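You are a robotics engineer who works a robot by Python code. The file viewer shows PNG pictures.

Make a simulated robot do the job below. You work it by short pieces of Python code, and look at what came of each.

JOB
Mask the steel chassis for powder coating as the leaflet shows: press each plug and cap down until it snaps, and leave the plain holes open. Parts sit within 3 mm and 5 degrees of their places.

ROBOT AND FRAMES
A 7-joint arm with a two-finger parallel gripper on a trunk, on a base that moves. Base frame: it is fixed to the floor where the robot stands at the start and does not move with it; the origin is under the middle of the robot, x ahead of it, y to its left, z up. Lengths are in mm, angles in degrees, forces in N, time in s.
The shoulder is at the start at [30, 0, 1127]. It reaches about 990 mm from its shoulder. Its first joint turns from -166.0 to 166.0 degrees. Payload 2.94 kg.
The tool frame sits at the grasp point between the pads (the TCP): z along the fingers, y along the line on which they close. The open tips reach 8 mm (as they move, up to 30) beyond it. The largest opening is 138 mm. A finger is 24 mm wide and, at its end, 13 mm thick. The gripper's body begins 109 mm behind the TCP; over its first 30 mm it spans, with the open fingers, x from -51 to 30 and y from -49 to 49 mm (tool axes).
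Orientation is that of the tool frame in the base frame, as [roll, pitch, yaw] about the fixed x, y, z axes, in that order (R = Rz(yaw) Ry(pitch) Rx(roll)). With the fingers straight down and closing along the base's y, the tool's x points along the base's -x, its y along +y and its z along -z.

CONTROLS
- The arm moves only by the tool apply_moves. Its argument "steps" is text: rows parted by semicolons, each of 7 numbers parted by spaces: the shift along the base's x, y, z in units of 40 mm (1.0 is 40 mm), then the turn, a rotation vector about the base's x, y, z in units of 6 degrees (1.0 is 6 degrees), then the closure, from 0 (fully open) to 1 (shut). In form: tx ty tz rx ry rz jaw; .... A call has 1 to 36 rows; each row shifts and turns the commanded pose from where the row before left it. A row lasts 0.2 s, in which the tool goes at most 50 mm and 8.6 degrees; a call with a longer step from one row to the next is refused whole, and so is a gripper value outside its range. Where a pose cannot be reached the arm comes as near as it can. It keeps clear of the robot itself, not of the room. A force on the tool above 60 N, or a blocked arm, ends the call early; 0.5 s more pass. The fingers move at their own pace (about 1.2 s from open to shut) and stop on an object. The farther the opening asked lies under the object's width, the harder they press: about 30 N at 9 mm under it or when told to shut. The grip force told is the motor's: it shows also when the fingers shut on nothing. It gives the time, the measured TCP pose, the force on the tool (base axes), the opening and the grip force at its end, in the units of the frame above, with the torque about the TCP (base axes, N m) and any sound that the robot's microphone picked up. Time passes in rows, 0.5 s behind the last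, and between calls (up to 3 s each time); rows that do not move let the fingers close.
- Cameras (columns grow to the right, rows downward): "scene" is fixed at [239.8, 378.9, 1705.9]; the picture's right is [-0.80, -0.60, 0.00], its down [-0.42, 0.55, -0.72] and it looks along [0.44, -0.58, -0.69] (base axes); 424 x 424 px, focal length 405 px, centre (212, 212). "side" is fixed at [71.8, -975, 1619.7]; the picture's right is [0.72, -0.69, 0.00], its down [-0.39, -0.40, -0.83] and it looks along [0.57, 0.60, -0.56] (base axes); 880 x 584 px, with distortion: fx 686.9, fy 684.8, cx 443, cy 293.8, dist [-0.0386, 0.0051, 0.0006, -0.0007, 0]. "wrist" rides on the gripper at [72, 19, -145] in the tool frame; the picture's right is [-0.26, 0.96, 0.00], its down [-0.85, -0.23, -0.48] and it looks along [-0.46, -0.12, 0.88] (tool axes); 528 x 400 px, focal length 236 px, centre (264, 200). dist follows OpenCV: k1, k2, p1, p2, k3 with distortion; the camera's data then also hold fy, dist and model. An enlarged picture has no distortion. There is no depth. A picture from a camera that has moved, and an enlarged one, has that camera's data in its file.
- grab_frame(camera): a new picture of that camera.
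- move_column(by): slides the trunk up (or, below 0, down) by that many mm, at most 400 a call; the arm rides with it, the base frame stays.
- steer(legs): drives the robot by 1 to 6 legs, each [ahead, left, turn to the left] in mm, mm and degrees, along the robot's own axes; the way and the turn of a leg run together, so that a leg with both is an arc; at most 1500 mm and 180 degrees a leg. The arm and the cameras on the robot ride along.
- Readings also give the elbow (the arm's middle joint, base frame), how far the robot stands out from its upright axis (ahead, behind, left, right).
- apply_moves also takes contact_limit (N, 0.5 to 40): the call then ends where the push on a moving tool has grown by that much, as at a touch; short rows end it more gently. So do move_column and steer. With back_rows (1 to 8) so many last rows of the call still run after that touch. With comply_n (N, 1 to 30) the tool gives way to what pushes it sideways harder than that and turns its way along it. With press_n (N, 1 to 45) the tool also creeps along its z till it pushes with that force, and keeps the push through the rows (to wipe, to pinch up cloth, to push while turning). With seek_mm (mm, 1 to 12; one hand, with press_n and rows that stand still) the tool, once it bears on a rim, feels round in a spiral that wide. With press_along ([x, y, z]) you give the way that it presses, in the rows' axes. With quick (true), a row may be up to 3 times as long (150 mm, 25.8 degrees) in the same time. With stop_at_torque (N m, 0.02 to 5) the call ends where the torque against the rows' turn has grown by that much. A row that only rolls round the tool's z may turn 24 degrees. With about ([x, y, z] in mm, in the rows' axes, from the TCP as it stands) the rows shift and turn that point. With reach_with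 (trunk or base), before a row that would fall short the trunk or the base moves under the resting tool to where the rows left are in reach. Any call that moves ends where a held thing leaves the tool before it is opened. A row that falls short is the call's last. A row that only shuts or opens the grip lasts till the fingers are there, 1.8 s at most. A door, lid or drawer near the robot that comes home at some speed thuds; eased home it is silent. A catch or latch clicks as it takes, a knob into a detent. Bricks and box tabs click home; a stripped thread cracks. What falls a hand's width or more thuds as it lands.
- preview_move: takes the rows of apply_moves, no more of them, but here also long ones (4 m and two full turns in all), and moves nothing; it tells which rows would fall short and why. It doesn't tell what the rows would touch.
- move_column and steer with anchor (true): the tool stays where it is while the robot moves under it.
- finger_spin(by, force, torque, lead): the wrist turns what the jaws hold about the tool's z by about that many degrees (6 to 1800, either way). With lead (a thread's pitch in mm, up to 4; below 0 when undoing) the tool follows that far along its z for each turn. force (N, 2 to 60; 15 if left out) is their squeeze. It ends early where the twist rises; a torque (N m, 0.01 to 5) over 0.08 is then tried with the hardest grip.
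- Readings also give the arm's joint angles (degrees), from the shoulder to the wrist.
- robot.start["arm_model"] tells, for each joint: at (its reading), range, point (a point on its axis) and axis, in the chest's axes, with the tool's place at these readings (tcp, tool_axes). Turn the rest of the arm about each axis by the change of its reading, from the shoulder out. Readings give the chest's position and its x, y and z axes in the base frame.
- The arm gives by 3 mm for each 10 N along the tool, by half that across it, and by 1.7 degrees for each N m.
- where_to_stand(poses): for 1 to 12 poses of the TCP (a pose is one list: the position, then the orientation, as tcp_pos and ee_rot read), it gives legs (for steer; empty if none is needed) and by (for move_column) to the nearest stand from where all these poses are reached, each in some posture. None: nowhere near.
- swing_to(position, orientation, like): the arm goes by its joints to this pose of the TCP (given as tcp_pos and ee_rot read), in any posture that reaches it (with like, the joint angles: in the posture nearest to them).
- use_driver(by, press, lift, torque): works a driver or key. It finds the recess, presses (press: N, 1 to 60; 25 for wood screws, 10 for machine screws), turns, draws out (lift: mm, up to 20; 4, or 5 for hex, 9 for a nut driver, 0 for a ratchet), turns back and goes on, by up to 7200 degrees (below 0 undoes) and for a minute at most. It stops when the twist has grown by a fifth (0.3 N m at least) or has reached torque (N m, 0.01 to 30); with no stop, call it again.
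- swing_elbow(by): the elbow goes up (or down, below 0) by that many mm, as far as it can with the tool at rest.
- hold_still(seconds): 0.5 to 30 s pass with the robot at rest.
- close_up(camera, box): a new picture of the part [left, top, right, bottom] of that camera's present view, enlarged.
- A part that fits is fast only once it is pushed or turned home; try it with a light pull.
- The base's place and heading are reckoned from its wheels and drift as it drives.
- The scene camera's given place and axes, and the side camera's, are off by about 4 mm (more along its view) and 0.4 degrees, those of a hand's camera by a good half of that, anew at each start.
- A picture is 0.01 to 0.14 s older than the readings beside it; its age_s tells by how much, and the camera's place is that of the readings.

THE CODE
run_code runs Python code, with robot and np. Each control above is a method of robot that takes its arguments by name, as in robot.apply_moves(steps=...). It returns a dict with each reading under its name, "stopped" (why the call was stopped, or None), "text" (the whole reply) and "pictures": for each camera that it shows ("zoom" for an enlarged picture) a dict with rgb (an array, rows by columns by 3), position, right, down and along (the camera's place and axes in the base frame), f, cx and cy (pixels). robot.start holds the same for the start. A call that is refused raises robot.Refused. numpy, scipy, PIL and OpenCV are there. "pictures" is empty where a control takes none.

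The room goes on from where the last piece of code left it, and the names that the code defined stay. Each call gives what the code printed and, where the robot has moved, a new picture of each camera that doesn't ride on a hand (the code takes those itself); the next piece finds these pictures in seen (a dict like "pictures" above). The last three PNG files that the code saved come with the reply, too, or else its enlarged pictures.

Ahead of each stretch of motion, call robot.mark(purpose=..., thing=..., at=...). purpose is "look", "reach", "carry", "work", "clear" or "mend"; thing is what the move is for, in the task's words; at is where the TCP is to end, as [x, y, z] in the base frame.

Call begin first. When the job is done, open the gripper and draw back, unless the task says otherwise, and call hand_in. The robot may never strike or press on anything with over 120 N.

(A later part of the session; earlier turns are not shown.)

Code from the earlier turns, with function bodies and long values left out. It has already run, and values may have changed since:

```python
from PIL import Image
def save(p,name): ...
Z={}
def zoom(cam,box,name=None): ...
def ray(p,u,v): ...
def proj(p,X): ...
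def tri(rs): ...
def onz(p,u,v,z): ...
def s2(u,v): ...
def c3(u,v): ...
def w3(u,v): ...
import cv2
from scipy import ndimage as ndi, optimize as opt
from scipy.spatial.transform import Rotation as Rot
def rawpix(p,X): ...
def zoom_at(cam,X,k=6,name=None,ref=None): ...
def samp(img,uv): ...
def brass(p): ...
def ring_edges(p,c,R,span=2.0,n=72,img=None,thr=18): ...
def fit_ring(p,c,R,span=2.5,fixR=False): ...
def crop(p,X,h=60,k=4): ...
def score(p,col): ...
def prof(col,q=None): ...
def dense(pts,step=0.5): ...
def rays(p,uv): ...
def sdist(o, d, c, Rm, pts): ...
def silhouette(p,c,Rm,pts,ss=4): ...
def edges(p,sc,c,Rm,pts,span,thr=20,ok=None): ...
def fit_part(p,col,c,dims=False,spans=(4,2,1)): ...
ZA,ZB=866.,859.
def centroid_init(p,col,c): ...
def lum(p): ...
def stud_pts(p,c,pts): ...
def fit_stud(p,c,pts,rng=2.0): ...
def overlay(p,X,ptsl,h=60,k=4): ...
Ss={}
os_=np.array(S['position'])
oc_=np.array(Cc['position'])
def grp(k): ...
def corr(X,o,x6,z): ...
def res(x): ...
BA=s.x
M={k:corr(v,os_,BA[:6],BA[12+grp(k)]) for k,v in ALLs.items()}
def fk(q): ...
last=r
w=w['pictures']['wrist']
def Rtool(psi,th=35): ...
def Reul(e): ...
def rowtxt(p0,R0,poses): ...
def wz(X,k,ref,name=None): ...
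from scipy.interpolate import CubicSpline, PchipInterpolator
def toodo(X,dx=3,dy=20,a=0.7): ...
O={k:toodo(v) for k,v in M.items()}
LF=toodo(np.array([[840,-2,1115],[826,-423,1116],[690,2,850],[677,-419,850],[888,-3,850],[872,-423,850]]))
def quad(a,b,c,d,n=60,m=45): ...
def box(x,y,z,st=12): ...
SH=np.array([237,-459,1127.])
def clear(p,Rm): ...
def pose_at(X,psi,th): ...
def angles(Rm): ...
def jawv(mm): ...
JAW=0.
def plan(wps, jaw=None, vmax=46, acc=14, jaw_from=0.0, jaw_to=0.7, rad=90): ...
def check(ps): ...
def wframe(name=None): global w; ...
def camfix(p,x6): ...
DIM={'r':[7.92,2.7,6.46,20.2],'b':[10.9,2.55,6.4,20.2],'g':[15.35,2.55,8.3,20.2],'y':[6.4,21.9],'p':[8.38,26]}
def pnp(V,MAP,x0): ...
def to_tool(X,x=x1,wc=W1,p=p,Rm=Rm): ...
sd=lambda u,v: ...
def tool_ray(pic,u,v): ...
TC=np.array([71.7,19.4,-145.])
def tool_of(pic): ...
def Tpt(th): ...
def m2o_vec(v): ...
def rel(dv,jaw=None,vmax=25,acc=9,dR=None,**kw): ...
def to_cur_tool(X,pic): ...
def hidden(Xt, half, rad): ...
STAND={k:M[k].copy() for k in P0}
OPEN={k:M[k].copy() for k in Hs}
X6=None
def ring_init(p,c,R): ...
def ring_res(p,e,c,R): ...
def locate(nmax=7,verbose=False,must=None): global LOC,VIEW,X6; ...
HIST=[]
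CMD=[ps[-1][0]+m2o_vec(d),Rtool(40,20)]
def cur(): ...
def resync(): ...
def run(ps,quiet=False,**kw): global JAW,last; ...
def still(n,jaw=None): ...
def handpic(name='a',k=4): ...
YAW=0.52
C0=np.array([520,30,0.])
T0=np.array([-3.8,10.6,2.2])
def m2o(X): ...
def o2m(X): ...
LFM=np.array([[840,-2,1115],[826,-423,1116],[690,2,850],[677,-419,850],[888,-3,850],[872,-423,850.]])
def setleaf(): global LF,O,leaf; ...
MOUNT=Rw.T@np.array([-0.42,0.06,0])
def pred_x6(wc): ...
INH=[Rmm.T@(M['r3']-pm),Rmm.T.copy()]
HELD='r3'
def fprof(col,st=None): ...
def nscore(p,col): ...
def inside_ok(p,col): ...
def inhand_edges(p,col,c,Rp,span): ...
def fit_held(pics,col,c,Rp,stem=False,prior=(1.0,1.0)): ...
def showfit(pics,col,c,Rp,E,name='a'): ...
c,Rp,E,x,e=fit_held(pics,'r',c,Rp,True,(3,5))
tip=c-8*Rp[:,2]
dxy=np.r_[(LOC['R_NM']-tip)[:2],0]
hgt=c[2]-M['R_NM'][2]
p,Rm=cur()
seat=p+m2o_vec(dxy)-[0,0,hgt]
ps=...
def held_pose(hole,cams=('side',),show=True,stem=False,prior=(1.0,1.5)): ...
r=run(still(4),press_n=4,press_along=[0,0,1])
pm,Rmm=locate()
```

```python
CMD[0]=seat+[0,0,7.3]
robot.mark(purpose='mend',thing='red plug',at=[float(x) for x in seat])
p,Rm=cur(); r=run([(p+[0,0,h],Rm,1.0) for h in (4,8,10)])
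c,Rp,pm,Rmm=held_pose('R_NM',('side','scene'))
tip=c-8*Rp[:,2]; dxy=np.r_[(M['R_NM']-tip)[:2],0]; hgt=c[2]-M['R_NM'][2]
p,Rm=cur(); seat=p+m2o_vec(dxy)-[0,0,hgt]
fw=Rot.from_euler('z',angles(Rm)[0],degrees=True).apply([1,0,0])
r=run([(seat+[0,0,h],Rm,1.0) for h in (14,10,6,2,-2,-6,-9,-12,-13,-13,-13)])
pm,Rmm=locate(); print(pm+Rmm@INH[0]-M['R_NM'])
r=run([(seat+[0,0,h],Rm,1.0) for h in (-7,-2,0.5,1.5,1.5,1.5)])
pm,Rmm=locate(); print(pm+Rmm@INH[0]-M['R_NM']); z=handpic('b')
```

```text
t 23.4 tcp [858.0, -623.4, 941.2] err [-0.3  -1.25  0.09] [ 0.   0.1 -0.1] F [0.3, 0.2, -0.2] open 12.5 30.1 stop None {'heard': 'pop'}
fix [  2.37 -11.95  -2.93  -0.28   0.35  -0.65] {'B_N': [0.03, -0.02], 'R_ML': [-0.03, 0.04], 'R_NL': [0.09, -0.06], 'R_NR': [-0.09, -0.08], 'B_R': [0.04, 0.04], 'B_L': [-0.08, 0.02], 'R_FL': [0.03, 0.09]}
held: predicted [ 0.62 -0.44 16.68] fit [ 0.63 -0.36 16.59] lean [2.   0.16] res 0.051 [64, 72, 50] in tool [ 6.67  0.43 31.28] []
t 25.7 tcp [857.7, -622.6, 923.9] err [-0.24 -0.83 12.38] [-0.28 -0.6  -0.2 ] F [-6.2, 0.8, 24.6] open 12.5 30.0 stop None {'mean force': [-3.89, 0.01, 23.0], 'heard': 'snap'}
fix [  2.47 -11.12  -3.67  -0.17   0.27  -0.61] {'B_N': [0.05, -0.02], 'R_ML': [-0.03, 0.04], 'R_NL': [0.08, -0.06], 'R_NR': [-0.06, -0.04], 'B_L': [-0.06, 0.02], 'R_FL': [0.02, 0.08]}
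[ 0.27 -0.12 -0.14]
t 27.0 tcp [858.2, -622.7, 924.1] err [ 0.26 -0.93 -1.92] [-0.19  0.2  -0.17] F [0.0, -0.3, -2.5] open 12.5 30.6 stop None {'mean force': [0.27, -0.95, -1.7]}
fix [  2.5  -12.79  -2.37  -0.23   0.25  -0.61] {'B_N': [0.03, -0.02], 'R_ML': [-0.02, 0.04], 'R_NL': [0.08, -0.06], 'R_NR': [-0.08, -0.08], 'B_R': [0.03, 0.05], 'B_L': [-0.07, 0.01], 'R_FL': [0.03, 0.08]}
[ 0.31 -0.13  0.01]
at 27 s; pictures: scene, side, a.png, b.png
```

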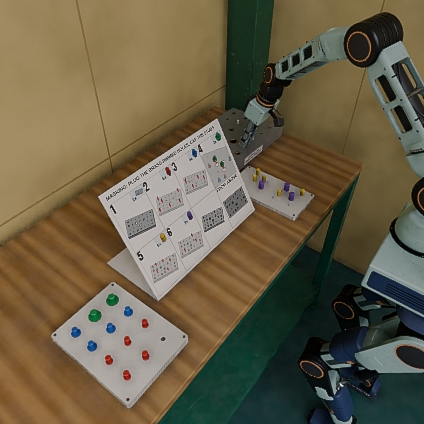

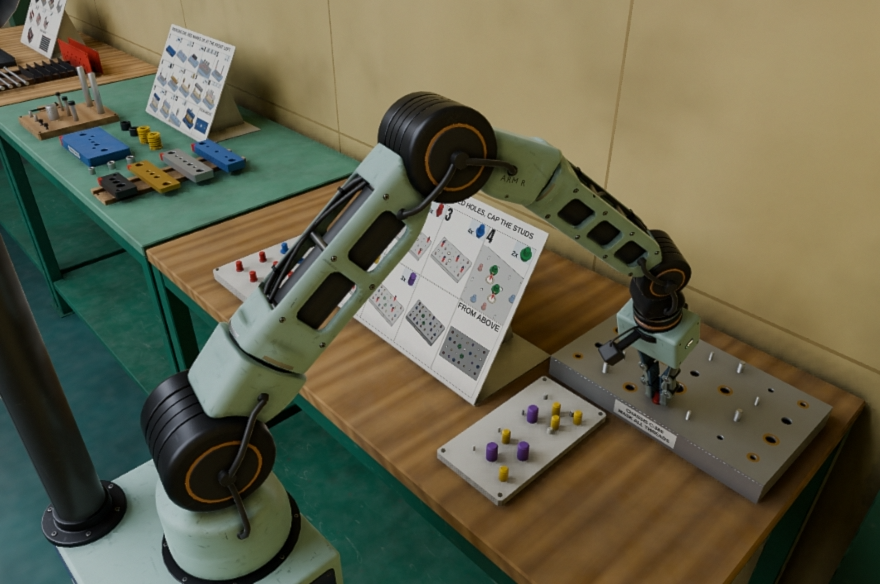

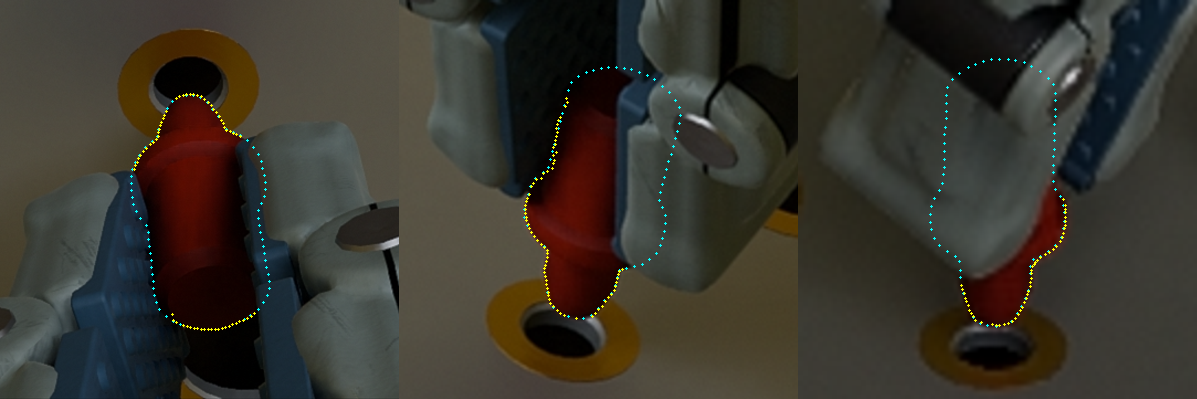

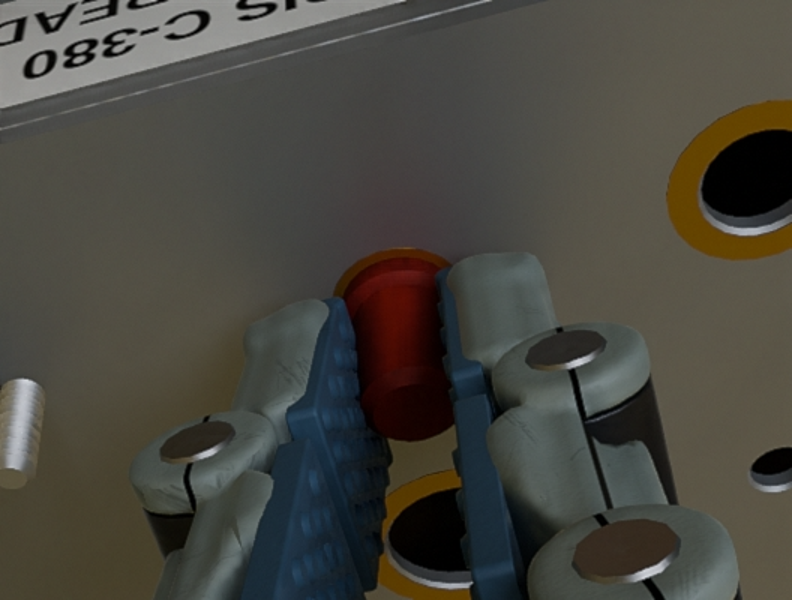

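```python
def wire(x,y,z):
    c=np.array([[a,b,d] for a in x for b in y for d in z]); return [(c[i],c[j]) for i in range(8) for j in range(i) if (c[i]!=c[j]).sum()==1]
def cyl(ax,cen,r,h0,h1,n=20,m=2):
    t=np.linspace(0,2*np.pi,n,endpoint=False); out=[]
    for h in np.linspace(h0,h1,m):
        out.append(np.stack([r*np.cos(t),r*np.sin(t),h+0*t],1) if ax=='z' else np.stack([r*np.cos(t),h+0*t,r*np.sin(t)],1))
    return np.vstack(out)+cen
BX=[((-30,30),(-49,49),(-175,-109)),((-51,-30),(-25,25),(-165,-120)),((55,100),(-2,42),(-175,-135)),((-14,14),(-33,33),(-60,0)),((-14,14),(-45,45),(-109,-60))]
ims=[]
for cm,x6,k in (('side',BA[:6],2.6),('scene',BA[6:12],3.5)):
    z=camfix(zoom_at(cm,pm+Rmm@[0,0,-150],k),x6); s_=900/z['rgb'].shape[0]; im=cv2.resize(z['rgb'],None,fx=s_,fy=s_,interpolation=cv2.INTER_CUBIC)
    for b in BX:
        for a,c in wire(*b): cv2.line(im,tuple(int(v) for v in proj(z,pm+Rmm@a)*s_),tuple(int(v) for v in proj(z,pm+Rmm@c)*s_),(255,255,0),1)
    for q in np.vstack([cyl('z',[0,0,0],38,-240,-180,40),cyl('y',[0,0,-274],42,-36,36,40)]): cv2.circle(im,tuple(int(v) for v in proj(z,pm+Rmm@q)*s_),1,(0,255,255),-1)
    ims.append(im[:,300:1100] if cm=='side' else im)
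Image.fromarray(np.hstack(ims)).save('a.png')
ims=[];LV=[]
for cm,x6 in (('side',BA[:6]),('scene',BA[6:12])):
    row=[]
    for i in range(4):
        z=camfix(Z['S'] if cm=='side' else zoom_at(cm,LFM[i],6),x6); h=12 if cm=='side' else 50
        row.append(overlay(z,LFM[i],[([proj(z,LFM[i])],(255,0,0))],h,180/h)[:359,:359]); LV.append((z,np.round(proj(z,LFM[i]))-h,180/h))
    ims.append(np.hstack(row))
Image.fromarray(np.vstack(ims)).save('b.png')
```

```text
at 27 s; pictures: a.png, b.png
```

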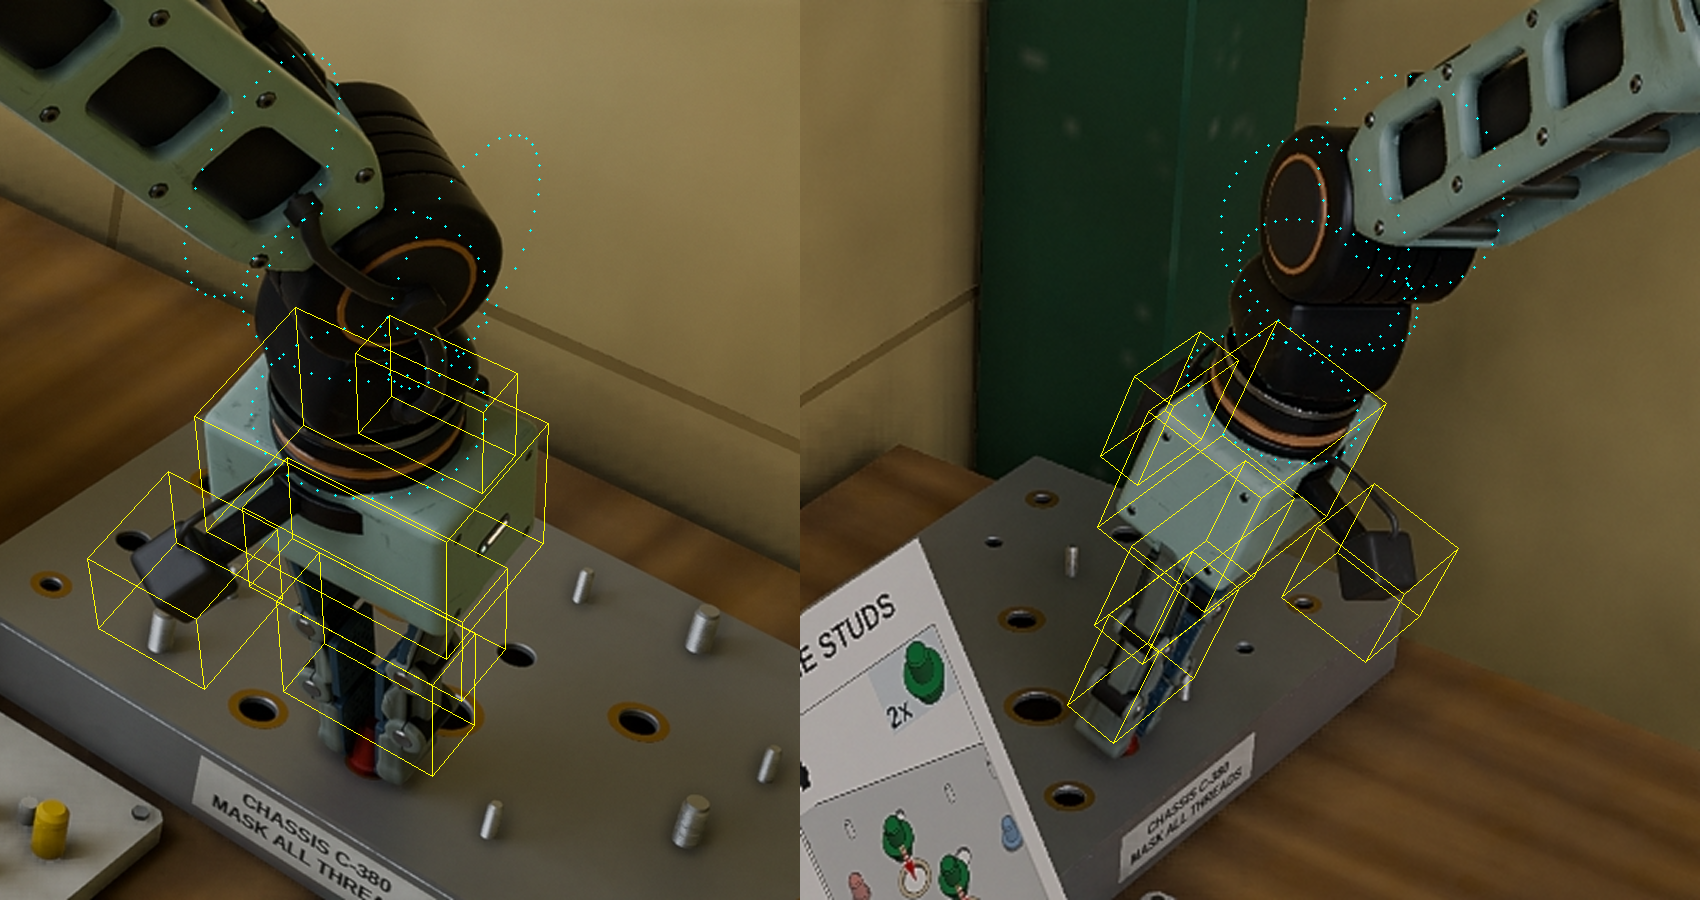

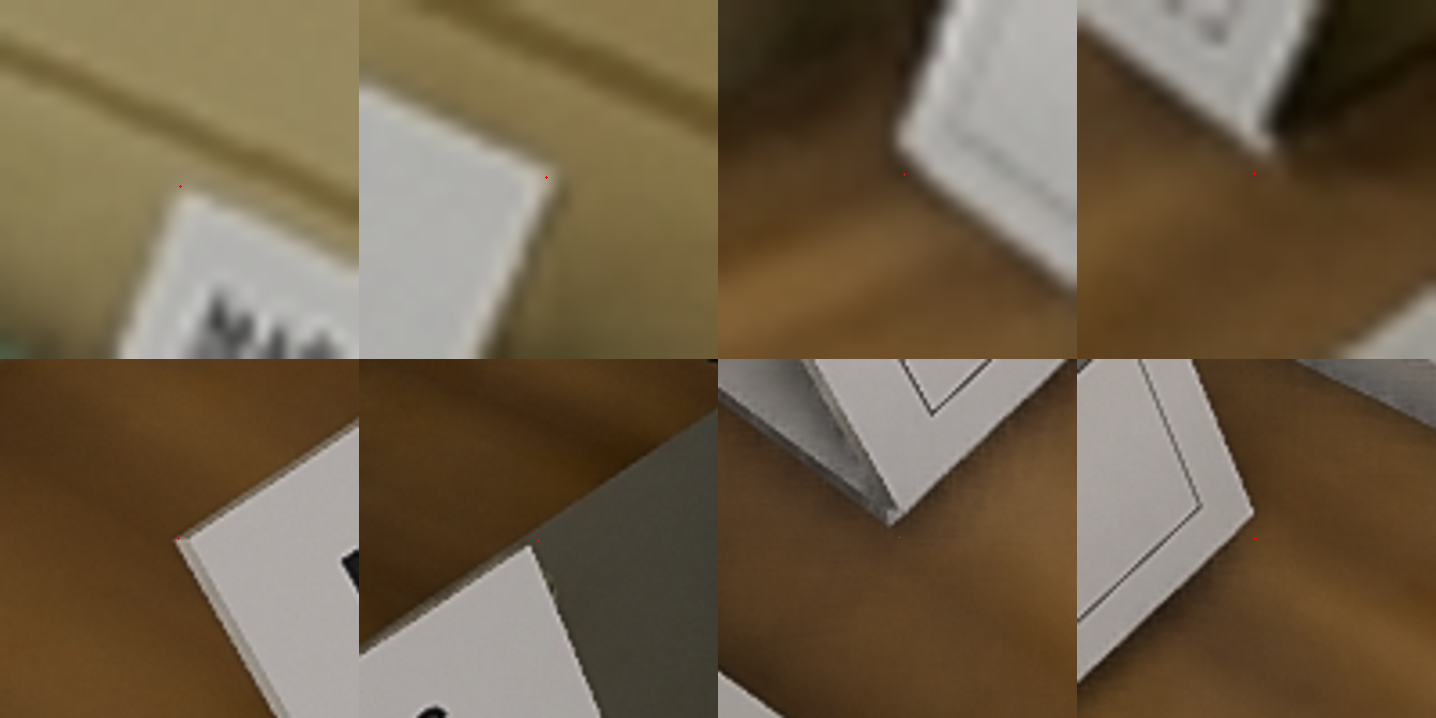

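```python
ey=LF[0]-LF[1]+LF[2]-LF[3]; ey[2]=0; ey/=np.linalg.norm(ey); ex_=np.array([ey[1],-ey[0],0]); LB=np.stack([ex_,ey,[0,0,1.]],1)
Lq=LF@LB; TRI=np.array([[Lq[2:4,0].mean()-2,850],[Lq[4:6,0].mean(),850],[Lq[:2,0].mean()+1,Lq[:2,2].mean()+1]]); LY=(Lq[:,1].min()-1,Lq[:,1].max()+1)
def dleaf(P):
    Q=P@LB; q=Q[...,[0,2]]; dm=np.full(Q.shape[:-1],1e9); ins=np.ones(Q.shape[:-1],bool)
    for i in range(3):
        a,b=TRI[i],TRI[(i+1)%3]; e=b-a; t=np.clip(((q-a)@e)/(e@e),0,1); dm=np.minimum(dm,np.linalg.norm(q-a-t[...,None]*e,axis=-1)); ins&=(e[0]*(q[...,1]-a[1])-e[1]*(q[...,0]-a[0]))>0
    d2=np.where(ins,-dm,dm); dy=np.maximum(LY[0]-Q[...,1],Q[...,1]-LY[1])
    return np.hypot(np.maximum(d2,0),np.maximum(dy,0))+np.minimum(np.maximum(d2,dy),0)
def fingers(op,st=5):
    h=op/2; F=np.vstack([box((-12,12.4),(h,h+13),(-3,25.5),st)]+[np.stack([x+0*np.arange(12),h+14+9.5*np.cos(np.arange(12)*np.pi/6),z+9.5*np.sin(np.arange(12)*np.pi/6)],1) for x in(-13.5,0,13.5) for z in(-10.5,-50)]+[box((-13,13),(h,h+17),(-50,-10),12),box((-14,14),(min(h,15),max(44,h+25)),(-109,-60),20)])
    return np.vstack([F,F*[1,-1,1]])+[0,0.45,0]
BODY=np.vstack([box(*b,st=18) for b in BX[:3]]+[cyl('z',[0,0,0],42,-245,-175,14,4)])
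def clear(p,Rm,op=28,HP=None):
    HP=np.vstack([BODY,fingers(op,12),[[12,0,46]]]) if HP is None else HP
    wr=p-272*Rm[:,2]; d=np.linalg.norm(wr-SH); u=(wr-SH)/d; up=np.array([0,0,1.])-u*u[2]; up/=np.linalg.norm(up)
    el=(SH+wr)/2+0.8*up*np.sqrt(max(357**2-d*d/4,0)); F=wr+np.outer(np.linspace(0,1,10),el-wr)
    return min(dleaf(p+HP@Rm.T).min(),dleaf(F).min()-50),d
def obstacles(skip=()):
    L=[]
    for k,v in STAND.items():
        if k in skip: continue
        q=DIM[k[0]]
        L+=[(*m2o(v),q[2],q[3]),(*m2o(v),q[0],q[1])] if k[0] in 'rbg' else [(*m2o(v),q[0],q[1])]
    for k in Ss:
        if k not in skip: L.append((*O[k],*{'Y':(3,16),'P':(5,20)}[k[0]]))
    return np.array(L+[(*m2o(v),r_,9) for v,r_ in PEGS])
PEGS=[(corr(onz(Z['trayB_s'],u,v,ZB+8)-[0,0,8],os_,BA[:6],BA[13]),r_) for u,v,r_ in [(520,99,4),(632,170,4),(541,240,4),(429,167,2.3),(332,238,2.3),(228,312,2.3),(340,396,2.3)]]+[(corr(onz(Z['trayB_c'],449/2,371/2,ZB+8)-[0,0,8],oc_,BA[6:12],BA[13]),2.3)]
def dparts(P,ob):
    dr=np.linalg.norm(P[:,None,:2]-ob[None,:,:2],axis=2)-ob[:,3]; dz=P[:,None,2]-ob[:,2]-ob[:,4]
    return (np.hypot(np.maximum(dr,0),np.maximum(dz,0))+np.minimum(np.maximum(dr,dz),0)).min()
def table(k,th,op=26,psis=range(-45,121,15),h=7):
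    ob=obstacles([k]); out=[]
    for psi in psis:
        p,Rm=pose_at(O[k]+[0,0,h],psi,th); c,d=clear(p,Rm,op); c=min(c,clear(p+[0,0,40],Rm,op)[0])
        out.append('%d:%.0f/%.0f/%.0f'%(psi,c,d,dparts(p+fingers(op)@Rm.T,ob)))
    print(k,th,' '.join(out))
for k,th in [('r2',20),('R_NR',20),('r6',20),('R_NL',20),('r6',28),('R_NL',28),('r5',20),('R_ML',20),('r1',28),('R_FL',28),('r4',36),('R_FR',36),('b3',20),('b3',28),('B_N',20),('b2',25),('B_L',25),('b1',29),('B_R',29),('b4',35),('B_M',35),('g2',28),('g2',35),('g2',42),('G_N',35),('g1',28),('G_F',28)]: table(k,th)
```

```text
r2 20 -45:138/733/19 -30:132/708/16 -15:128/683/18 0:126/658/21 15:127/637/21 30:129/620/18 45:126/610/20 60:124/606/18 75:124/611/21 90:118/623/21 105:112/640/18 120:82/663/16
R_NR 20 -45:230/615/40 -30:259/610/42 -15:295/612/40 0:314/622/42 15:327/639/47 30:335/660/53 45:340/684/56 60:331/709/52 75:320/734/46 90:313/757/42 105:304/776/40 120:293/790/42
r6 20 -45:65/708/19 -30:59/683/16 -15:55/658/18 0:54/635/21 15:56/615/21 30:56/601/18 45:54/593/19 60:51/593/17 75:52/601/18 90:53/615/19 105:45/635/17 120:33/659/16
R_NL 20 -45:-27/564/23 -30:-20/547/21 -15:-9/536/23 0:8/533/25 15:13/537/20 30:22/549/17 45:27/567/21 60:30/589/28 75:35/614/33 90:41/639/38 105:39/663/33 120:33/685/28
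r6 28 -45:66/719/16 -30:60/684/13 -15:56/649/17 0:55/616/21 15:56/587/21 30:56/567/18 45:54/555/20 60:49/556/18 75:49/567/19 90:45/588/19 105:33/616/17 120:16/650/13
R_NL 28 -45:-33/540/23 -30:-27/515/21 -15:-11/499/23 0:8/494/25 15:19/501/19 30:25/518/15 45:27/544/17 60:30/576/25 75:35/610/29 90:41/645/34 105:39/678/30 120:33/707/25
r5 20 -45:109/756/19 -30:105/731/16 -15:104/706/18 0:105/682/21 15:104/662/18 30:101/647/16 45:98/638/19 60:95/637/16 75:87/643/18 90:80/656/19 105:64/675/17 120:34/698/16
R_ML 20 -45:20/669/21 -30:17/653/27 -15:31/645/32 0:70/644/35 15:95/650/31 30:112/663/25 45:121/682/20 60:122/705/19 75:124/730/22 90:125/755/23 105:123/779/21 120:113/800/19
r1 28 -45:181/798/20 -30:177/764/18 -15:174/729/20 0:174/695/21 15:176/664/17 30:172/638/13 45:167/622/15 60:162/616/18 75:147/621/21 90:136/636/21 105:103/660/17 120:80/691/13
R_FL 28 -45:8/702/18 -30:12/678/18 -15:20/663/21 0:24/659/21 15:64/665/17 30:87/682/16 45:101/707/20 60:108/738/26 75:113/773/30 90:112/808/32 105:104/841/27 120:91/871/22
r4 36 -45:161/832/12 -30:158/789/19 -15:157/745/21 0:158/702/22 15:155/663/16 30:148/633/10 45:137/614/12 60:118/609/10 75:101/619/16 90:76/642/19 105:42/676/16 120:18/717/10
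R_FR 36 -45:174/700/47 -30:208/686/44 -15:242/686/38 0:270/700/32 15:284/727/31 30:299/763/35 45:306/805/43 60:307/849/43 75:304/892/41 90:296/932/43 105:283/967/47 120:268/994/53
b3 20 -45:42/737/15 -30:42/712/16 -15:39/687/17 0:37/664/19 15:36/646/18 30:31/633/17 45:30/627/15 60:22/629/14 75:23/638/15 90:8/654/14 105:11/675/13 120:-15/699/14
b3 28 -45:43/745/15 -30:42/710/13 -15:41/675/17 0:38/643/19 15:35/617/19 30:30/598/18 45:29/589/16 60:18/592/13 75:15/606/15 90:2/628/14 105:-5/658/13 120:-32/692/12
B_N 20 -45:25/560/15 -30:57/547/13 -15:93/541/17 0:114/543/19 15:119/552/16 30:128/568/15 45:133/589/18 60:136/613/24 75:141/638/29 90:147/663/31 105:142/685/27 120:136/705/21
b2 25 -45:98/789/16 -30:97/758/14 -15:93/727/17 0:91/698/19 15:88/673/17 30:80/655/14 45:71/646/16 60:56/647/14 75:45/657/15 90:39/676/14 105:7/701/13 120:-14/730/13
B_L 25 -45:12/659/45 -30:-14/637/40 -15:-19/624/39 0:22/620/37 15:51/626/36 30:71/641/38 45:88/664/39 60:96/691/33 75:97/722/30 90:98/754/33 105:99/784/39 120:91/811/44
b1 29 -45:153/843/15 -30:152/807/18 -15:149/771/19 0:146/737/19 15:140/707/17 30:128/685/13 45:110/673/15 60:95/671/13 75:78/682/17 90:43/702/19 105:18/730/17 120:12/764/13
B_R 29 -45:216/624/16 -30:247/615/14 -15:280/618/19 0:307/631/24 15:328/655/22 30:338/685/20 45:326/720/22 60:327/756/28 75:322/792/33 90:313/824/36 105:302/851/32 120:287/872/27
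b4 35 -45:154/876/12 -30:153/833/17 -15:149/791/15 0:140/750/14 15:127/716/13 30:102/691/10 45:81/679/11 60:59/680/11 75:27/695/16 90:-3/722/18 105:-11/758/19 120:-22/799/18
B_M 35 -45:106/622/22 -30:140/604/18 -15:180/599/18 0:219/608/21 15:246/630/21 30:257/663/15 45:260/702/14 60:260/745/19 75:263/788/24 90:265/828/22 105:251/864/22 120:234/892/18
g2 28 -45:44/775/14 -30:42/740/12 -15:38/705/13 0:30/674/14 15:21/649/15 30:11/633/16 45:0/626/16 60:-6/631/13 75:-20/647/17 90:-27/671/19 105:-47/702/19 120:-47/736/18
g2 35 -45:44/781/11 -30:43/738/10 -15:39/695/13 0:32/656/14 15:21/625/15 30:7/603/17 45:2/595/13 60:-8/602/11 75:-29/622/16 90:-34/652/19 105:-51/691/20 120:-48/733/19
g2 42 -45:45/788/8 -30:44/738/7 -15:40/688/14 0:34/642/14 15:21/603/16 30:4/577/16 45:-2/568/10 60:-17/575/8 75:-32/600/16 90:-44/637/18 105:-54/682/20 120:-54/732/19
G_N 35 -45:50/564/41 -30:84/542/33 -15:128/534/29 0:165/540/30 15:180/560/36 30:187/591/42 45:189/630/46 60:191/673/42 75:195/716/36 90:200/756/30 105:204/793/29 120:199/823/34
g1 28 -45:99/821/15 -30:96/786/13 -15:93/751/15 0:84/719/14 15:74/693/13 30:59/675/12 45:39/667/14 60:24/670/13 75:12/683/17 90:-10/706/19 105:-33/736/19 120:-37/769/18
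G_F 28 -45:30/637/46 -30:41/617/45 -15:80/607/42 0:118/609/36 15:143/621/33 30:157/643/36 45:162/672/43 60:164/705/37 75:165/740/33 90:168/775/35 105:173/806/41 120:165/833/46
at 27 s; pictures: none, as the robot has not moved
```

```python
def transit(Xt,psi,th,jaw=None,lift=60,need=40,op=28):
    p,Rm=cur(); ps0,th0=angles(Rm); Xs=p+Rm@Tpt(th0); end=pose_at(Xt,psi,th)
    HP=np.vstack([BODY[::2],fingers(op,13)[::2],[[12,0,46]]]); c0=clear(p,Rm,op)[0]; c1=clear(*end,op)[0]
    def wps(x): return [(p+[0,0,lift],Rm),pose_at(x[:3],x[3],th0+(th-th0)*.3),pose_at(x[4:7],x[7],th0+(th-th0)*.7),end]
    def dense_path(x):
        W=[(p,Rm)]+wps(x); P=[a for a,b in W]; L=[np.linalg.norm(b-a)+1e-6 for a,b in zip(P[:-1],P[1:])]; U=np.r_[0,np.cumsum(L)]; Q=[np.r_[a,u] for a,u in zip(P,U)]; pts=[Q[0]]
        for i in range(1,4):
            a=Q[i]+(Q[i-1]-Q[i])*min(170/L[i-1],.5); b=Q[i]+(Q[i+1]-Q[i])*min(170/L[i],.5); t=np.linspace(0,1,9)[:,None]; pts+=list((1-t)**2*a+2*t*(1-t)*Q[i]+t*t*b)
        pts=np.array(pts+[Q[-1]]); us=np.linspace(0,U[-1],45); X=np.stack([np.interp(us,pts[:,3],pts[:,i]) for i in range(3)],1)
        rv=PchipInterpolator(U,Rot.from_matrix(np.array([b@Rm.T for a,b in W])).as_rotvec())(us)
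        return X,Rot.from_rotvec(rv).as_matrix()@Rm,us,U[-1],rv
    def cost(x):
        X,Rs,us,L,rv=dense_path(x); c=dleaf(X[:,None]+np.einsum('nij,mj->nmi',Rs,HP)).min(1); wr=X-272*Rs[:,:,2]; c=np.minimum(c,dleaf(wr)-50); d=np.linalg.norm(wr-SH,axis=1)
        nd=np.minimum(need+3,np.minimum(c0-2+0.08*np.maximum(us-lift,0),c1-1+0.08*(L-us)))
        T=X+Rs@Tpt(th); zmin=np.minimum(np.minimum(Xs[2]+us*0.55,Xt[2]+(L-us)*0.5),np.where(T[:,1]<-380,965,950))
        pen=(np.maximum(nd-c,0)**2).sum()*3+(np.maximum(335-d,0)**2).sum()*.5+(np.maximum(d-696,0)**2).sum()+(np.maximum(zmin-T[:,2],0)**2).sum()
        dr=np.degrees(np.linalg.norm(np.diff(rv,axis=0),axis=1)); acc=np.diff(X,2,axis=0)
        return L+1.0*(dr**2).sum()+pen+0.15*(acc**2).sum()
    v=[[670,-30,1000],[700,-490,1010]]
    if Xs[1]<Xt[1]: v=v[::-1]
    x0=np.r_[v[0],ps0+(psi-ps0)*.3,v[1],ps0+(psi-ps0)*.7]; sc=np.array([1,1,1,.3]*2)
    s=opt.minimize(lambda y:cost(x0+y*sc),np.zeros(8),method='BFGS',options={'maxiter':60,'eps':0.3})
    return plan(wps(x0+s.x*sc),jaw,rad=170)
def safe(ps,minleaf=25,minpart=6,skip=(),first=0):
    op=max(last['opening'],138*(1-ps[-1][2])); ob=obstacles(skip); Fg=fingers(op)
    if HELD: Fg=np.vstack([Fg]+[INH[0]+cyl('z',[0,0,0],r_,z,z,10,1)@INH[1].T for r_,z in fprof(HELD[0])])
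    Pp=[cur()]+[a[:2] for a in ps]; Q=[]
    for (a,Ra),(b,Rb) in zip(Pp[:-1],Pp[1:]): Q+=[(a+(b-a)*t,Rot.from_rotvec(Rot.from_matrix(Rb@Ra.T).as_rotvec()*t).as_matrix()@Ra) for t in (.25,.5,.75,1)]
    c=np.array([clear(p,Rm,op) for p,Rm in Q]); dp=min(dparts(p+np.vstack([Fg,BODY])@Rm.T,ob) for p,Rm in Q[first*4:])
    t=robot.preview_move(steps=rowtxt(*cur(),ps))['text']
    print('   plan: %d rows, leaflet %.0f, parts %.0f, wrist %.0f..%.0f; %s'%(len(ps),c[:,0].min(),dp,c[:,1].min(),c[:,1].max(),t))
    assert c[:,0].min()>=minleaf and dp>=minpart and t.startswith('every row'), 'unsafe plan'
    return ps
def okay(r): assert not r['stopped'], r['text']
def fl(v): return [float(round(x,1)) for x in v]
OPN={'r':27,'b':27,'g':31,'y':24,'p':29}
def release_and_go(hole,k,psi,th,hover=42):
    global HELD
    col=HELD[0]; p,Rm=cur()
    robot.mark(purpose='clear',thing=NAME[col],at=fl(p+[0,0,40]))
    okay(run([(p,Rm,jawv(OPN[col]))])); STAND[HELD]=M[hole].copy(); DONE[hole]=HELD; HELD=None
    ps=safe(transit(O[k]+[0,0,hover],psi,th,jawv(OPN[k[0]])),minpart=4)
    robot.mark(purpose='reach',thing=NAME[k[0]],at=fl(pose_at(O[k]+[0,0,7],psi,th)[0]))
    okay(run(ps))
NAME={'r':'red plug','b':'blue plug','g':'green plug','y':'yellow cap','p':'purple cap'}; DONE={}
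# updated frame link and camera mount from the fixes so far
def refit():
    global YAW,T0,MOUNT,TOFF
    def res(y):
        r=[]
        for (p,Rm),x,V in HIST:
            cam=p+Rm@TC; cm=Rot.from_euler('z',-y[0],degrees=True).apply(cam+Rm@y[7:10]-C0-y[1:4])+C0
            r+=list((cm-cam-x[:3])/0.6)+list((Rm@y[4:7]+[0,0,-y[0]]-x[3:])/0.08)
        return np.r_[r,y[7:10]/0.01,y[4:7]/0.3]
    s=opt.least_squares(res,np.r_[YAW,T0,MOUNT,0,0,0]); YAW=s.x[0]; T0=s.x[1:4]; MOUNT=s.x[4:7]; print('link',s.x,np.sqrt(np.mean(s.fun**2))); O.update({k:m2o(v) for k,v in M.items()})
refit()
release_and_go('R_NM','r2',30,20)
pm,Rmm=locate(must='r2'); print(LOC['r2']+[0,0,7]-(pm+Rmm@Tpt(20))); z=handpic(k=2)
```

```text
link [ 0.13 -3.85 11.35  2.87  0.37  0.32  0.36 -0.    0.    0.  ] 0.7497537834565664
t 27.8 tcp [858.1, -624.1, 926.1] err [ 0.16 -2.33  0.08] [-0.19  0.2  -0.17] F [-1.4, 0.2, -0.4] open 26.8 0.1 stop None {'mean force': [0.13, -0.16, -0.86]}
   plan: 23 rows, leaflet 42, parts 4, wrist 396..623; every row is in reach
t 32.9 tcp [597.3, 138.9, 938.7] err [-0.12 -1.3  -1.96] [-0.16 -0.09  0.03] F [-0.2, 0.1, 0.3] open 26.8 0.0 stop None {}
fix [  4.11 -10.72  -2.07  -0.31   0.06  -0.61] {'r2': [-0.0, -0.02], 'r6': [-0.01, 0.01]}
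[  0.72   0.84 -33.92]
at 33 s; pictures: scene, side, a.png
```

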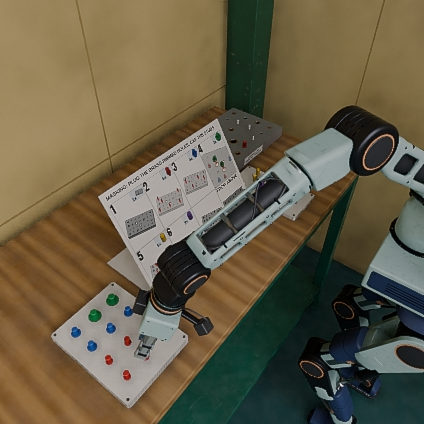

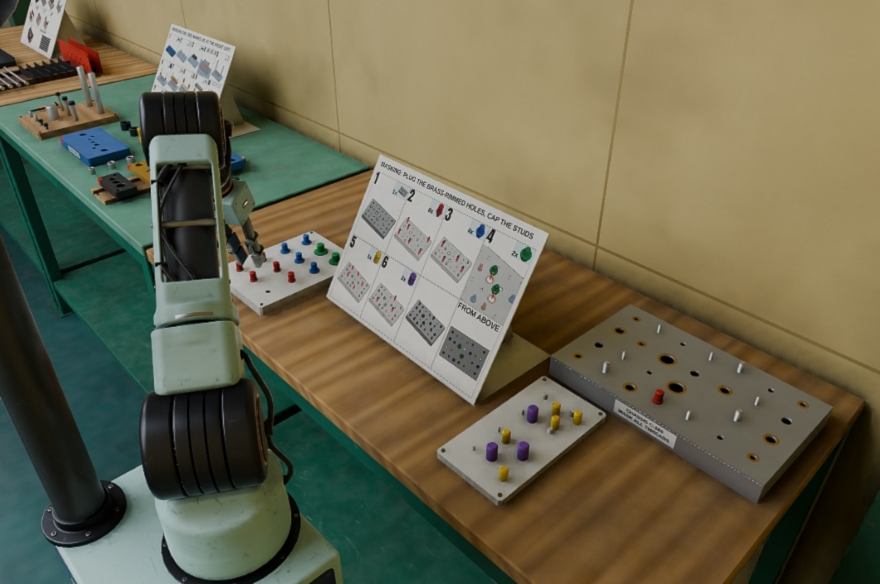

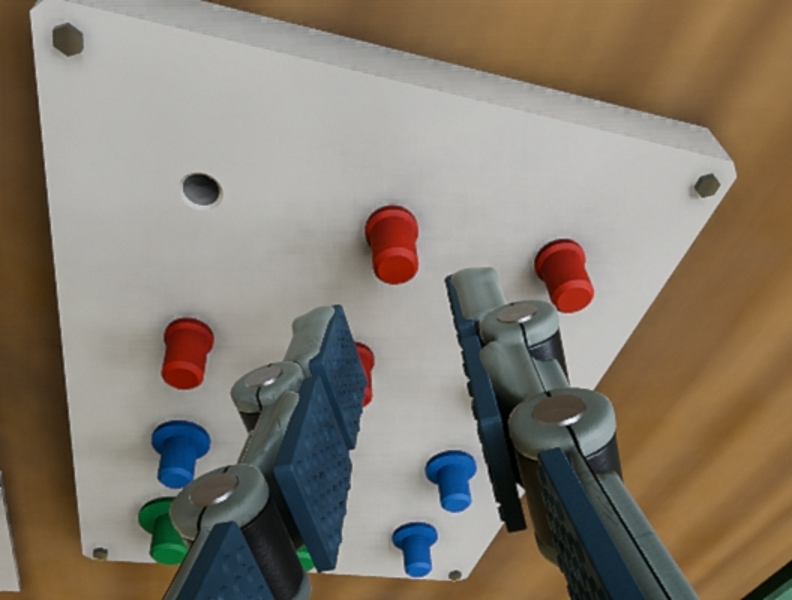

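```python
_hidden=hidden
def hidden(Xt,half,rad): return _hidden(Xt,half,0)
def grasp(k,th,hT=7,relocate=True):
    global HELD,INH
    pm,Rmm=locate(must=k) if relocate else tool_of(camfix(w,X6))
    c=LOC[k]; d=c+[0,0,hT]-(pm+Rmm@Tpt(th)); print('   grasp shift',d); assert np.linalg.norm(d[:2])<6
    p,Rm=cur(); dv=m2o_vec(d); n=5 if abs(d[2])<42 else 6
    fz={5:[.14,.42,.72,.93,1],6:[.1,.32,.58,.8,.95,1]}[n]; fx=[.5,.9]+[1]*(n-2)
    ps=safe([(p+dv*[a,a,b],Rm,JAW) for a,b in zip(fx,fz)],minpart=2.5)
    r=run(ps+[(ps[-1][0],Rm,JAW),(ps[-1][0],Rm,1.0)]); okay(r)
    wd=2*DIM[k[0]][2 if k[0] in 'rbg' else 0]; assert abs(r['opening']-wd+0.4)<1.2 and r['gripper_force']>20,'bad grip'
    Rt=Rtool(0,th); INH=[Tpt(th)+Rt.T@[0,0,-hT],Rt.T.copy()]; HELD=k; STAND.pop(k)
def carry(hole,psi,th,hover=37,**kw):
    ps=safe(transit(O[hole]+[0,0,hover],psi,th,op=16,**kw))
    robot.mark(purpose='carry',thing=NAME[HELD[0]],at=fl(pose_at(O[hole]+[0,0,7],psi,th)[0]))
    r=run(ps); okay(r); assert r['opening']>10
grasp('r2',20)
carry('R_NR',-10,20)
hp=held_pose('R_NR',('side','scene'))
```

```text
fix [  4.24 -10.64  -2.22  -0.35   0.06  -0.6 ] {'r2': [0.02, -0.06], 'r1': [0.0, 0.06], 'r6': [0.0, 0.03], 'b3': [-0.0, -0.03]}
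   grasp shift [  0.61   0.79 -33.75]
   plan: 5 rows, leaflet 129, parts 7, wrist 621..623; every row is in reach
t 34.9 tcp [597.7, 139.8, 906.0] err [-0.33 -1.19 -0.92] [0.  0.  0.2] F [-0.1, 0.6, -0.1] open 13.1 29.7 stop None {'mean force': [-0.04, -0.03, -0.25]}
   plan: 26 rows, leaflet 42, parts 23, wrist 418..624; every row is in reach
t 40.6 tcp [853.6, -784.3, 953.0] err [ 0.17 -1.16 -2.26] [ 0.17 -0.13  0.17] F [-0.2, 0.2, 0.4] open 12.7 29.9 stop None {}
fix [  1.73 -12.67  -2.59  -0.17   0.26  -0.55] {'R_NR': [-0.09, -0.03], 'B_M': [0.09, 0.1], 'r3': [0.43, 0.13], 'G_N': [0.03, 0.0], 'G_F': [-0.12, -0.03]}
held: predicted [-1.39 -3.19 28.81] fit [-1.71 -3.33 28.48] lean [0.63 1.15] res 0.079 [73, 92, 64] in tool [ 7.47  0.25 32.3 ] []
at 41 s; pictures: scene, side, a.png
```

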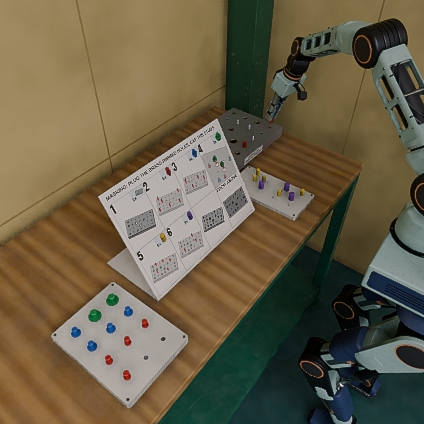

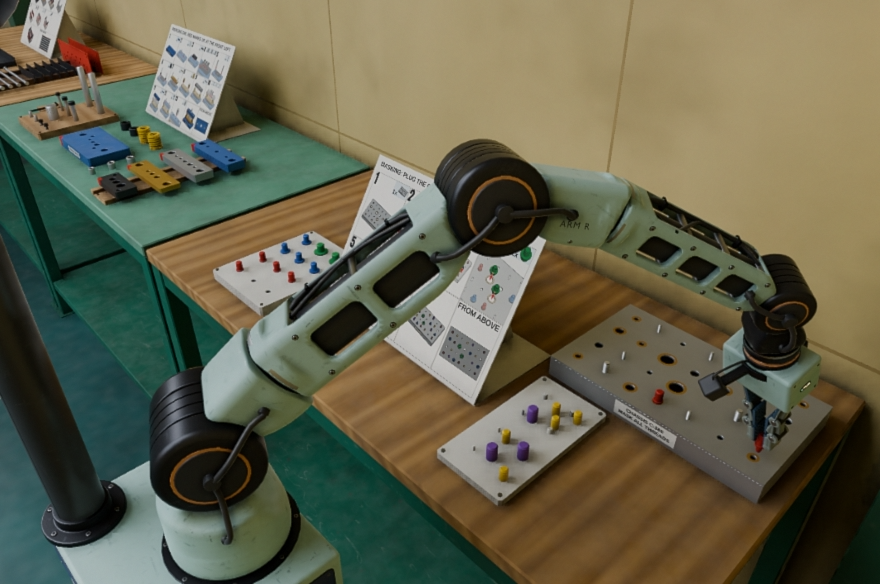

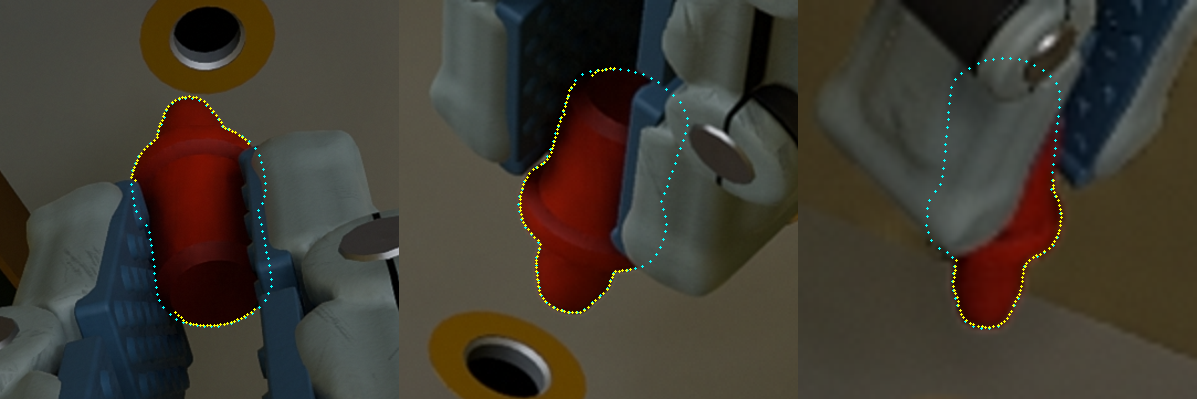

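```python
BACK=0.085
def insert(hole,hp,depth=12,pull=1.4,target=None):
    global seat
    c,Rp,pm,Rmm=hp; col=HELD[0]; INH[0]=Rmm.T@(c-pm); INH[1]=Rmm.T@Rp
    tgt=target if target is not None else (LOC.get(hole,M[hole])+M[hole])/2
    tip=c-(7 if col in 'rbg' else 0)*Rp[:,2]; dxy=m2o_vec(np.r_[(tgt-tip)[:2],0]); hgt=c[2]-M[hole][2]
    assert np.linalg.norm(dxy)<7 and np.degrees(np.linalg.norm(Rp[:2,2]))<3.5
    p,Rm=cur(); seat=p+dxy-[0,0,hgt]; fw=Rot.from_euler('z',angles(Rm)[0],degrees=True).apply([1,0,0])
    n=int(np.ceil((hgt+depth)/4.6)); hs=np.linspace(hgt,-depth,n+1)[1:]; fs=[.45,.08]+[0]*n
    ps=[(seat+[0,0,h]-dxy*f+fw*BACK*min(h,0),Rm,1.0) for h,f in zip(hs,fs)]; ps+=[ps[-1]]*2
    robot.mark(purpose='work',thing=NAME[col],at=fl(seat))
    r=run(ps,contact_limit=36); okay(r); OPEN.pop(hole,None)
    pm,Rmm=locate(); e=pm+Rmm@INH[0]-M[hole]; print('   pressed: base at',e)
    assert 'snap' in str(r.get('heard')) and e[2]<0.8,'not home'
    pulltest(hole,depth,pull,e[2])
def pulltest(hole,depth,pull,e0):
    p,Rm=cur(); fw=Rot.from_euler('z',angles(Rm)[0],degrees=True).apply([1,0,0])
    r=run([(seat+[0,0,h]+fw*BACK*min(h,0),Rm,1.0) for h in (-depth*.55,-depth*.15,0.5,pull,pull,pull)]); okay(r)
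    pm,Rmm=locate(); e=pm+Rmm@INH[0]-M[hole]; print('   pulled: base at',e)
    assert e[2]-e0<0.7 and not r.get('heard'),'came up'
insert('R_NR',hp); z=handpic()
```

```text
t 42.9 tcp [855.4, -782.0, 924.8] err [ 1.24 -2.5  10.02] [-0.23 -0.77  0.07] F [0.4, 0.3, 16.3] open 12.7 30.0 stop None {'mean force': [-0.26, 0.8, 16.25], 'heard': 'snap'}
fix [  0.38 -11.83  -2.16  -0.39   0.4   -0.83] {'B_M': [-0.06, -0.01], 'r3': [-0.47, -0.54], 'G_N': [0.12, 0.11]}
   pressed: base at [-0.61  0.27  0.69]
t 44.2 tcp [855.0, -782.4, 924.8] err [-0.17 -2.72 -3.38] [0.11 0.08 0.13] F [-0.5, -0.2, -3.9] open 12.7 30.1 stop None {'mean force': [0.63, -0.64, -3.94]}
fix [  2.96 -11.4   -2.02  -0.37   0.43  -0.89] {'B_M': [-0.06, -0.0], 'r3': [-0.54, -0.59], 'G_N': [0.13, 0.1]}
   pulled: base at [-0.54  0.34  0.47]
at 44 s; pictures: scene, side, a.png
```

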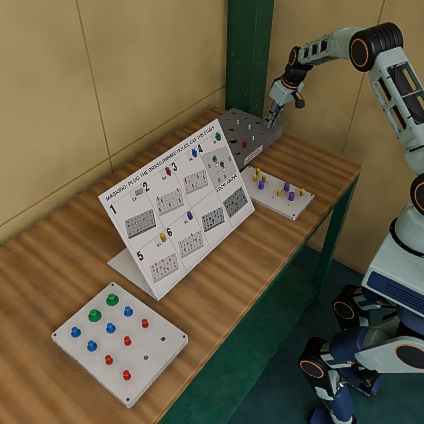

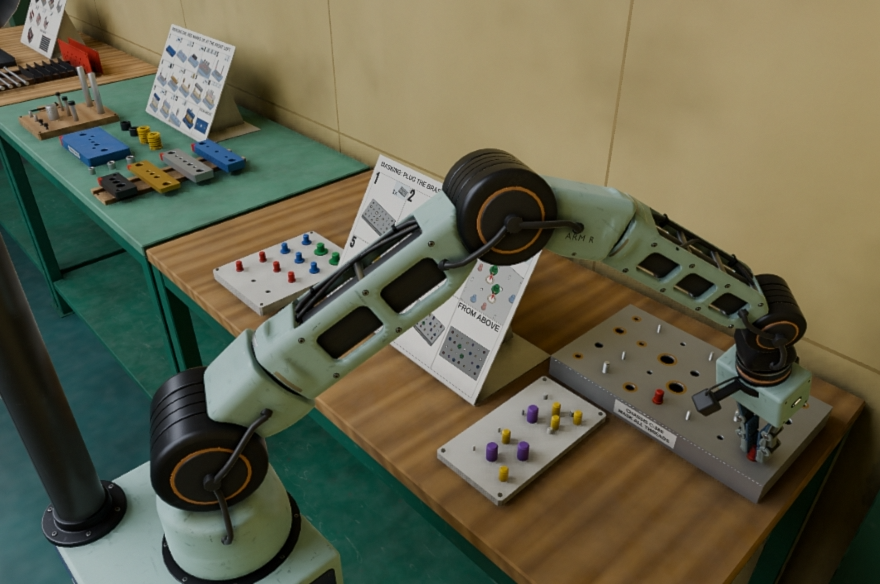

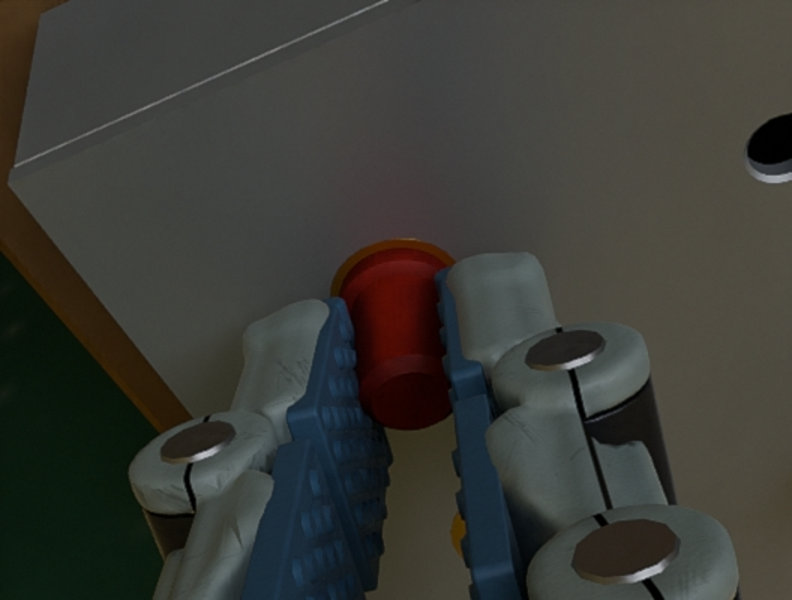

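```python
def seated(hole,cam='side',show=None):
    col=DONE[hole][0]; p=camfix(zoom_at(cam,M[hole]+[0,0,10]),BA[:6] if cam=='side' else BA[6:12]); c=M[hole].copy(); d=c-p['position']; s_=np.array([-d[1],d[0],0]); s_/=np.linalg.norm(s_); x=np.zeros(3)
    fw=np.array([s_[1],-s_[0],0]); pose=lambda x:(M[hole]+s_*x[0]+[0,0,x[1]],Rot.from_rotvec(fw*np.radians(x[2])).as_matrix())
    for sp in (2.5,1.2,.7):
        e=edges(p,nscore(p,col)+60,*pose(x),prof(col),sp,thr=12); o,dd=rays(p,e); s=opt.least_squares(lambda x:sdist(o,dd,*pose(x),prof(col)),x,loss='cauchy',f_scale=.15*sp); x=s.x
    print('   seated',hole,'sideways %.2f height %.2f lean %.1f'%tuple(x),len(e),'%.3f'%np.median(np.abs(s.fun))); return crop(p,M[hole]+[0,0,10],75,2)
def pulltest(hole,depth,pull,e0):
    p,Rm=cur(); fw=Rot.from_euler('z',angles(Rm)[0],degrees=True).apply([1,0,0])
    F=last['mean force'][2]; pull=float(np.clip(-depth+(F+2.5)/1.5,0.2,1.6))
    r=run([(seat+[0,0,h]+fw*BACK*min(h,0),Rm,1.0) for h in (-depth*.55,-depth*.18,pull-.8,pull,pull,pull)]); okay(r)
    pm,Rmm=locate(); e=pm+Rmm@INH[0]-M[hole]; print('   pulled to %.1f: base at'%pull,e,'k %.2f'%((F-r['mean force'][2])/(depth+pull)))
    assert e[2]-e0<0.7 and not r.get('heard'),'came up'
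release_and_go('R_NR','r6',30,20)
ims=[seated('R_NM'),seated('R_NR')]; Image.fromarray(np.hstack(ims)).save('b.png')
grasp('r6',20)
carry('R_NL',60,20)
hp=held_pose('R_NL',('side',))
```

```text
t 45.2 tcp [855.3, -782.5, 925.2] err [ 0.13 -2.82 -2.98] [ 0.17 -0.13  0.17] F [-0.3, 0.6, 0.4] open 26.6 0.2 stop None {'mean force': [-0.32, 0.23, -0.77]}
   plan: 24 rows, leaflet 43, parts 3, wrist 401..614; every row is in reach
Traceback (most recent call last):
  File "code34", line 14, in <module>
    release_and_go('R_NR','r6',30,20)
    ~~~~~~~~~~~~~~^^^^^^^^^^^^^^^^^^^
  File "code31", line 43, in release_and_go
    ps=safe(transit(O[k]+[0,0,hover],psi,th,jawv(OPN[k[0]])),minpart=4)
  File "code31", line 33, in safe
    assert c[:,0].min()>=minleaf and dp>=minpart and t.startswith('every row'), 'unsafe plan'
           ^^^^^^^^^^^^^^^^^^^^^^^^^^^^^^^^^^^^^^^^^^^^^^^^^^^^^^^^^^^^^^^^^^^
AssertionError: unsafe plan
at 45 s; pictures: scene, side
```

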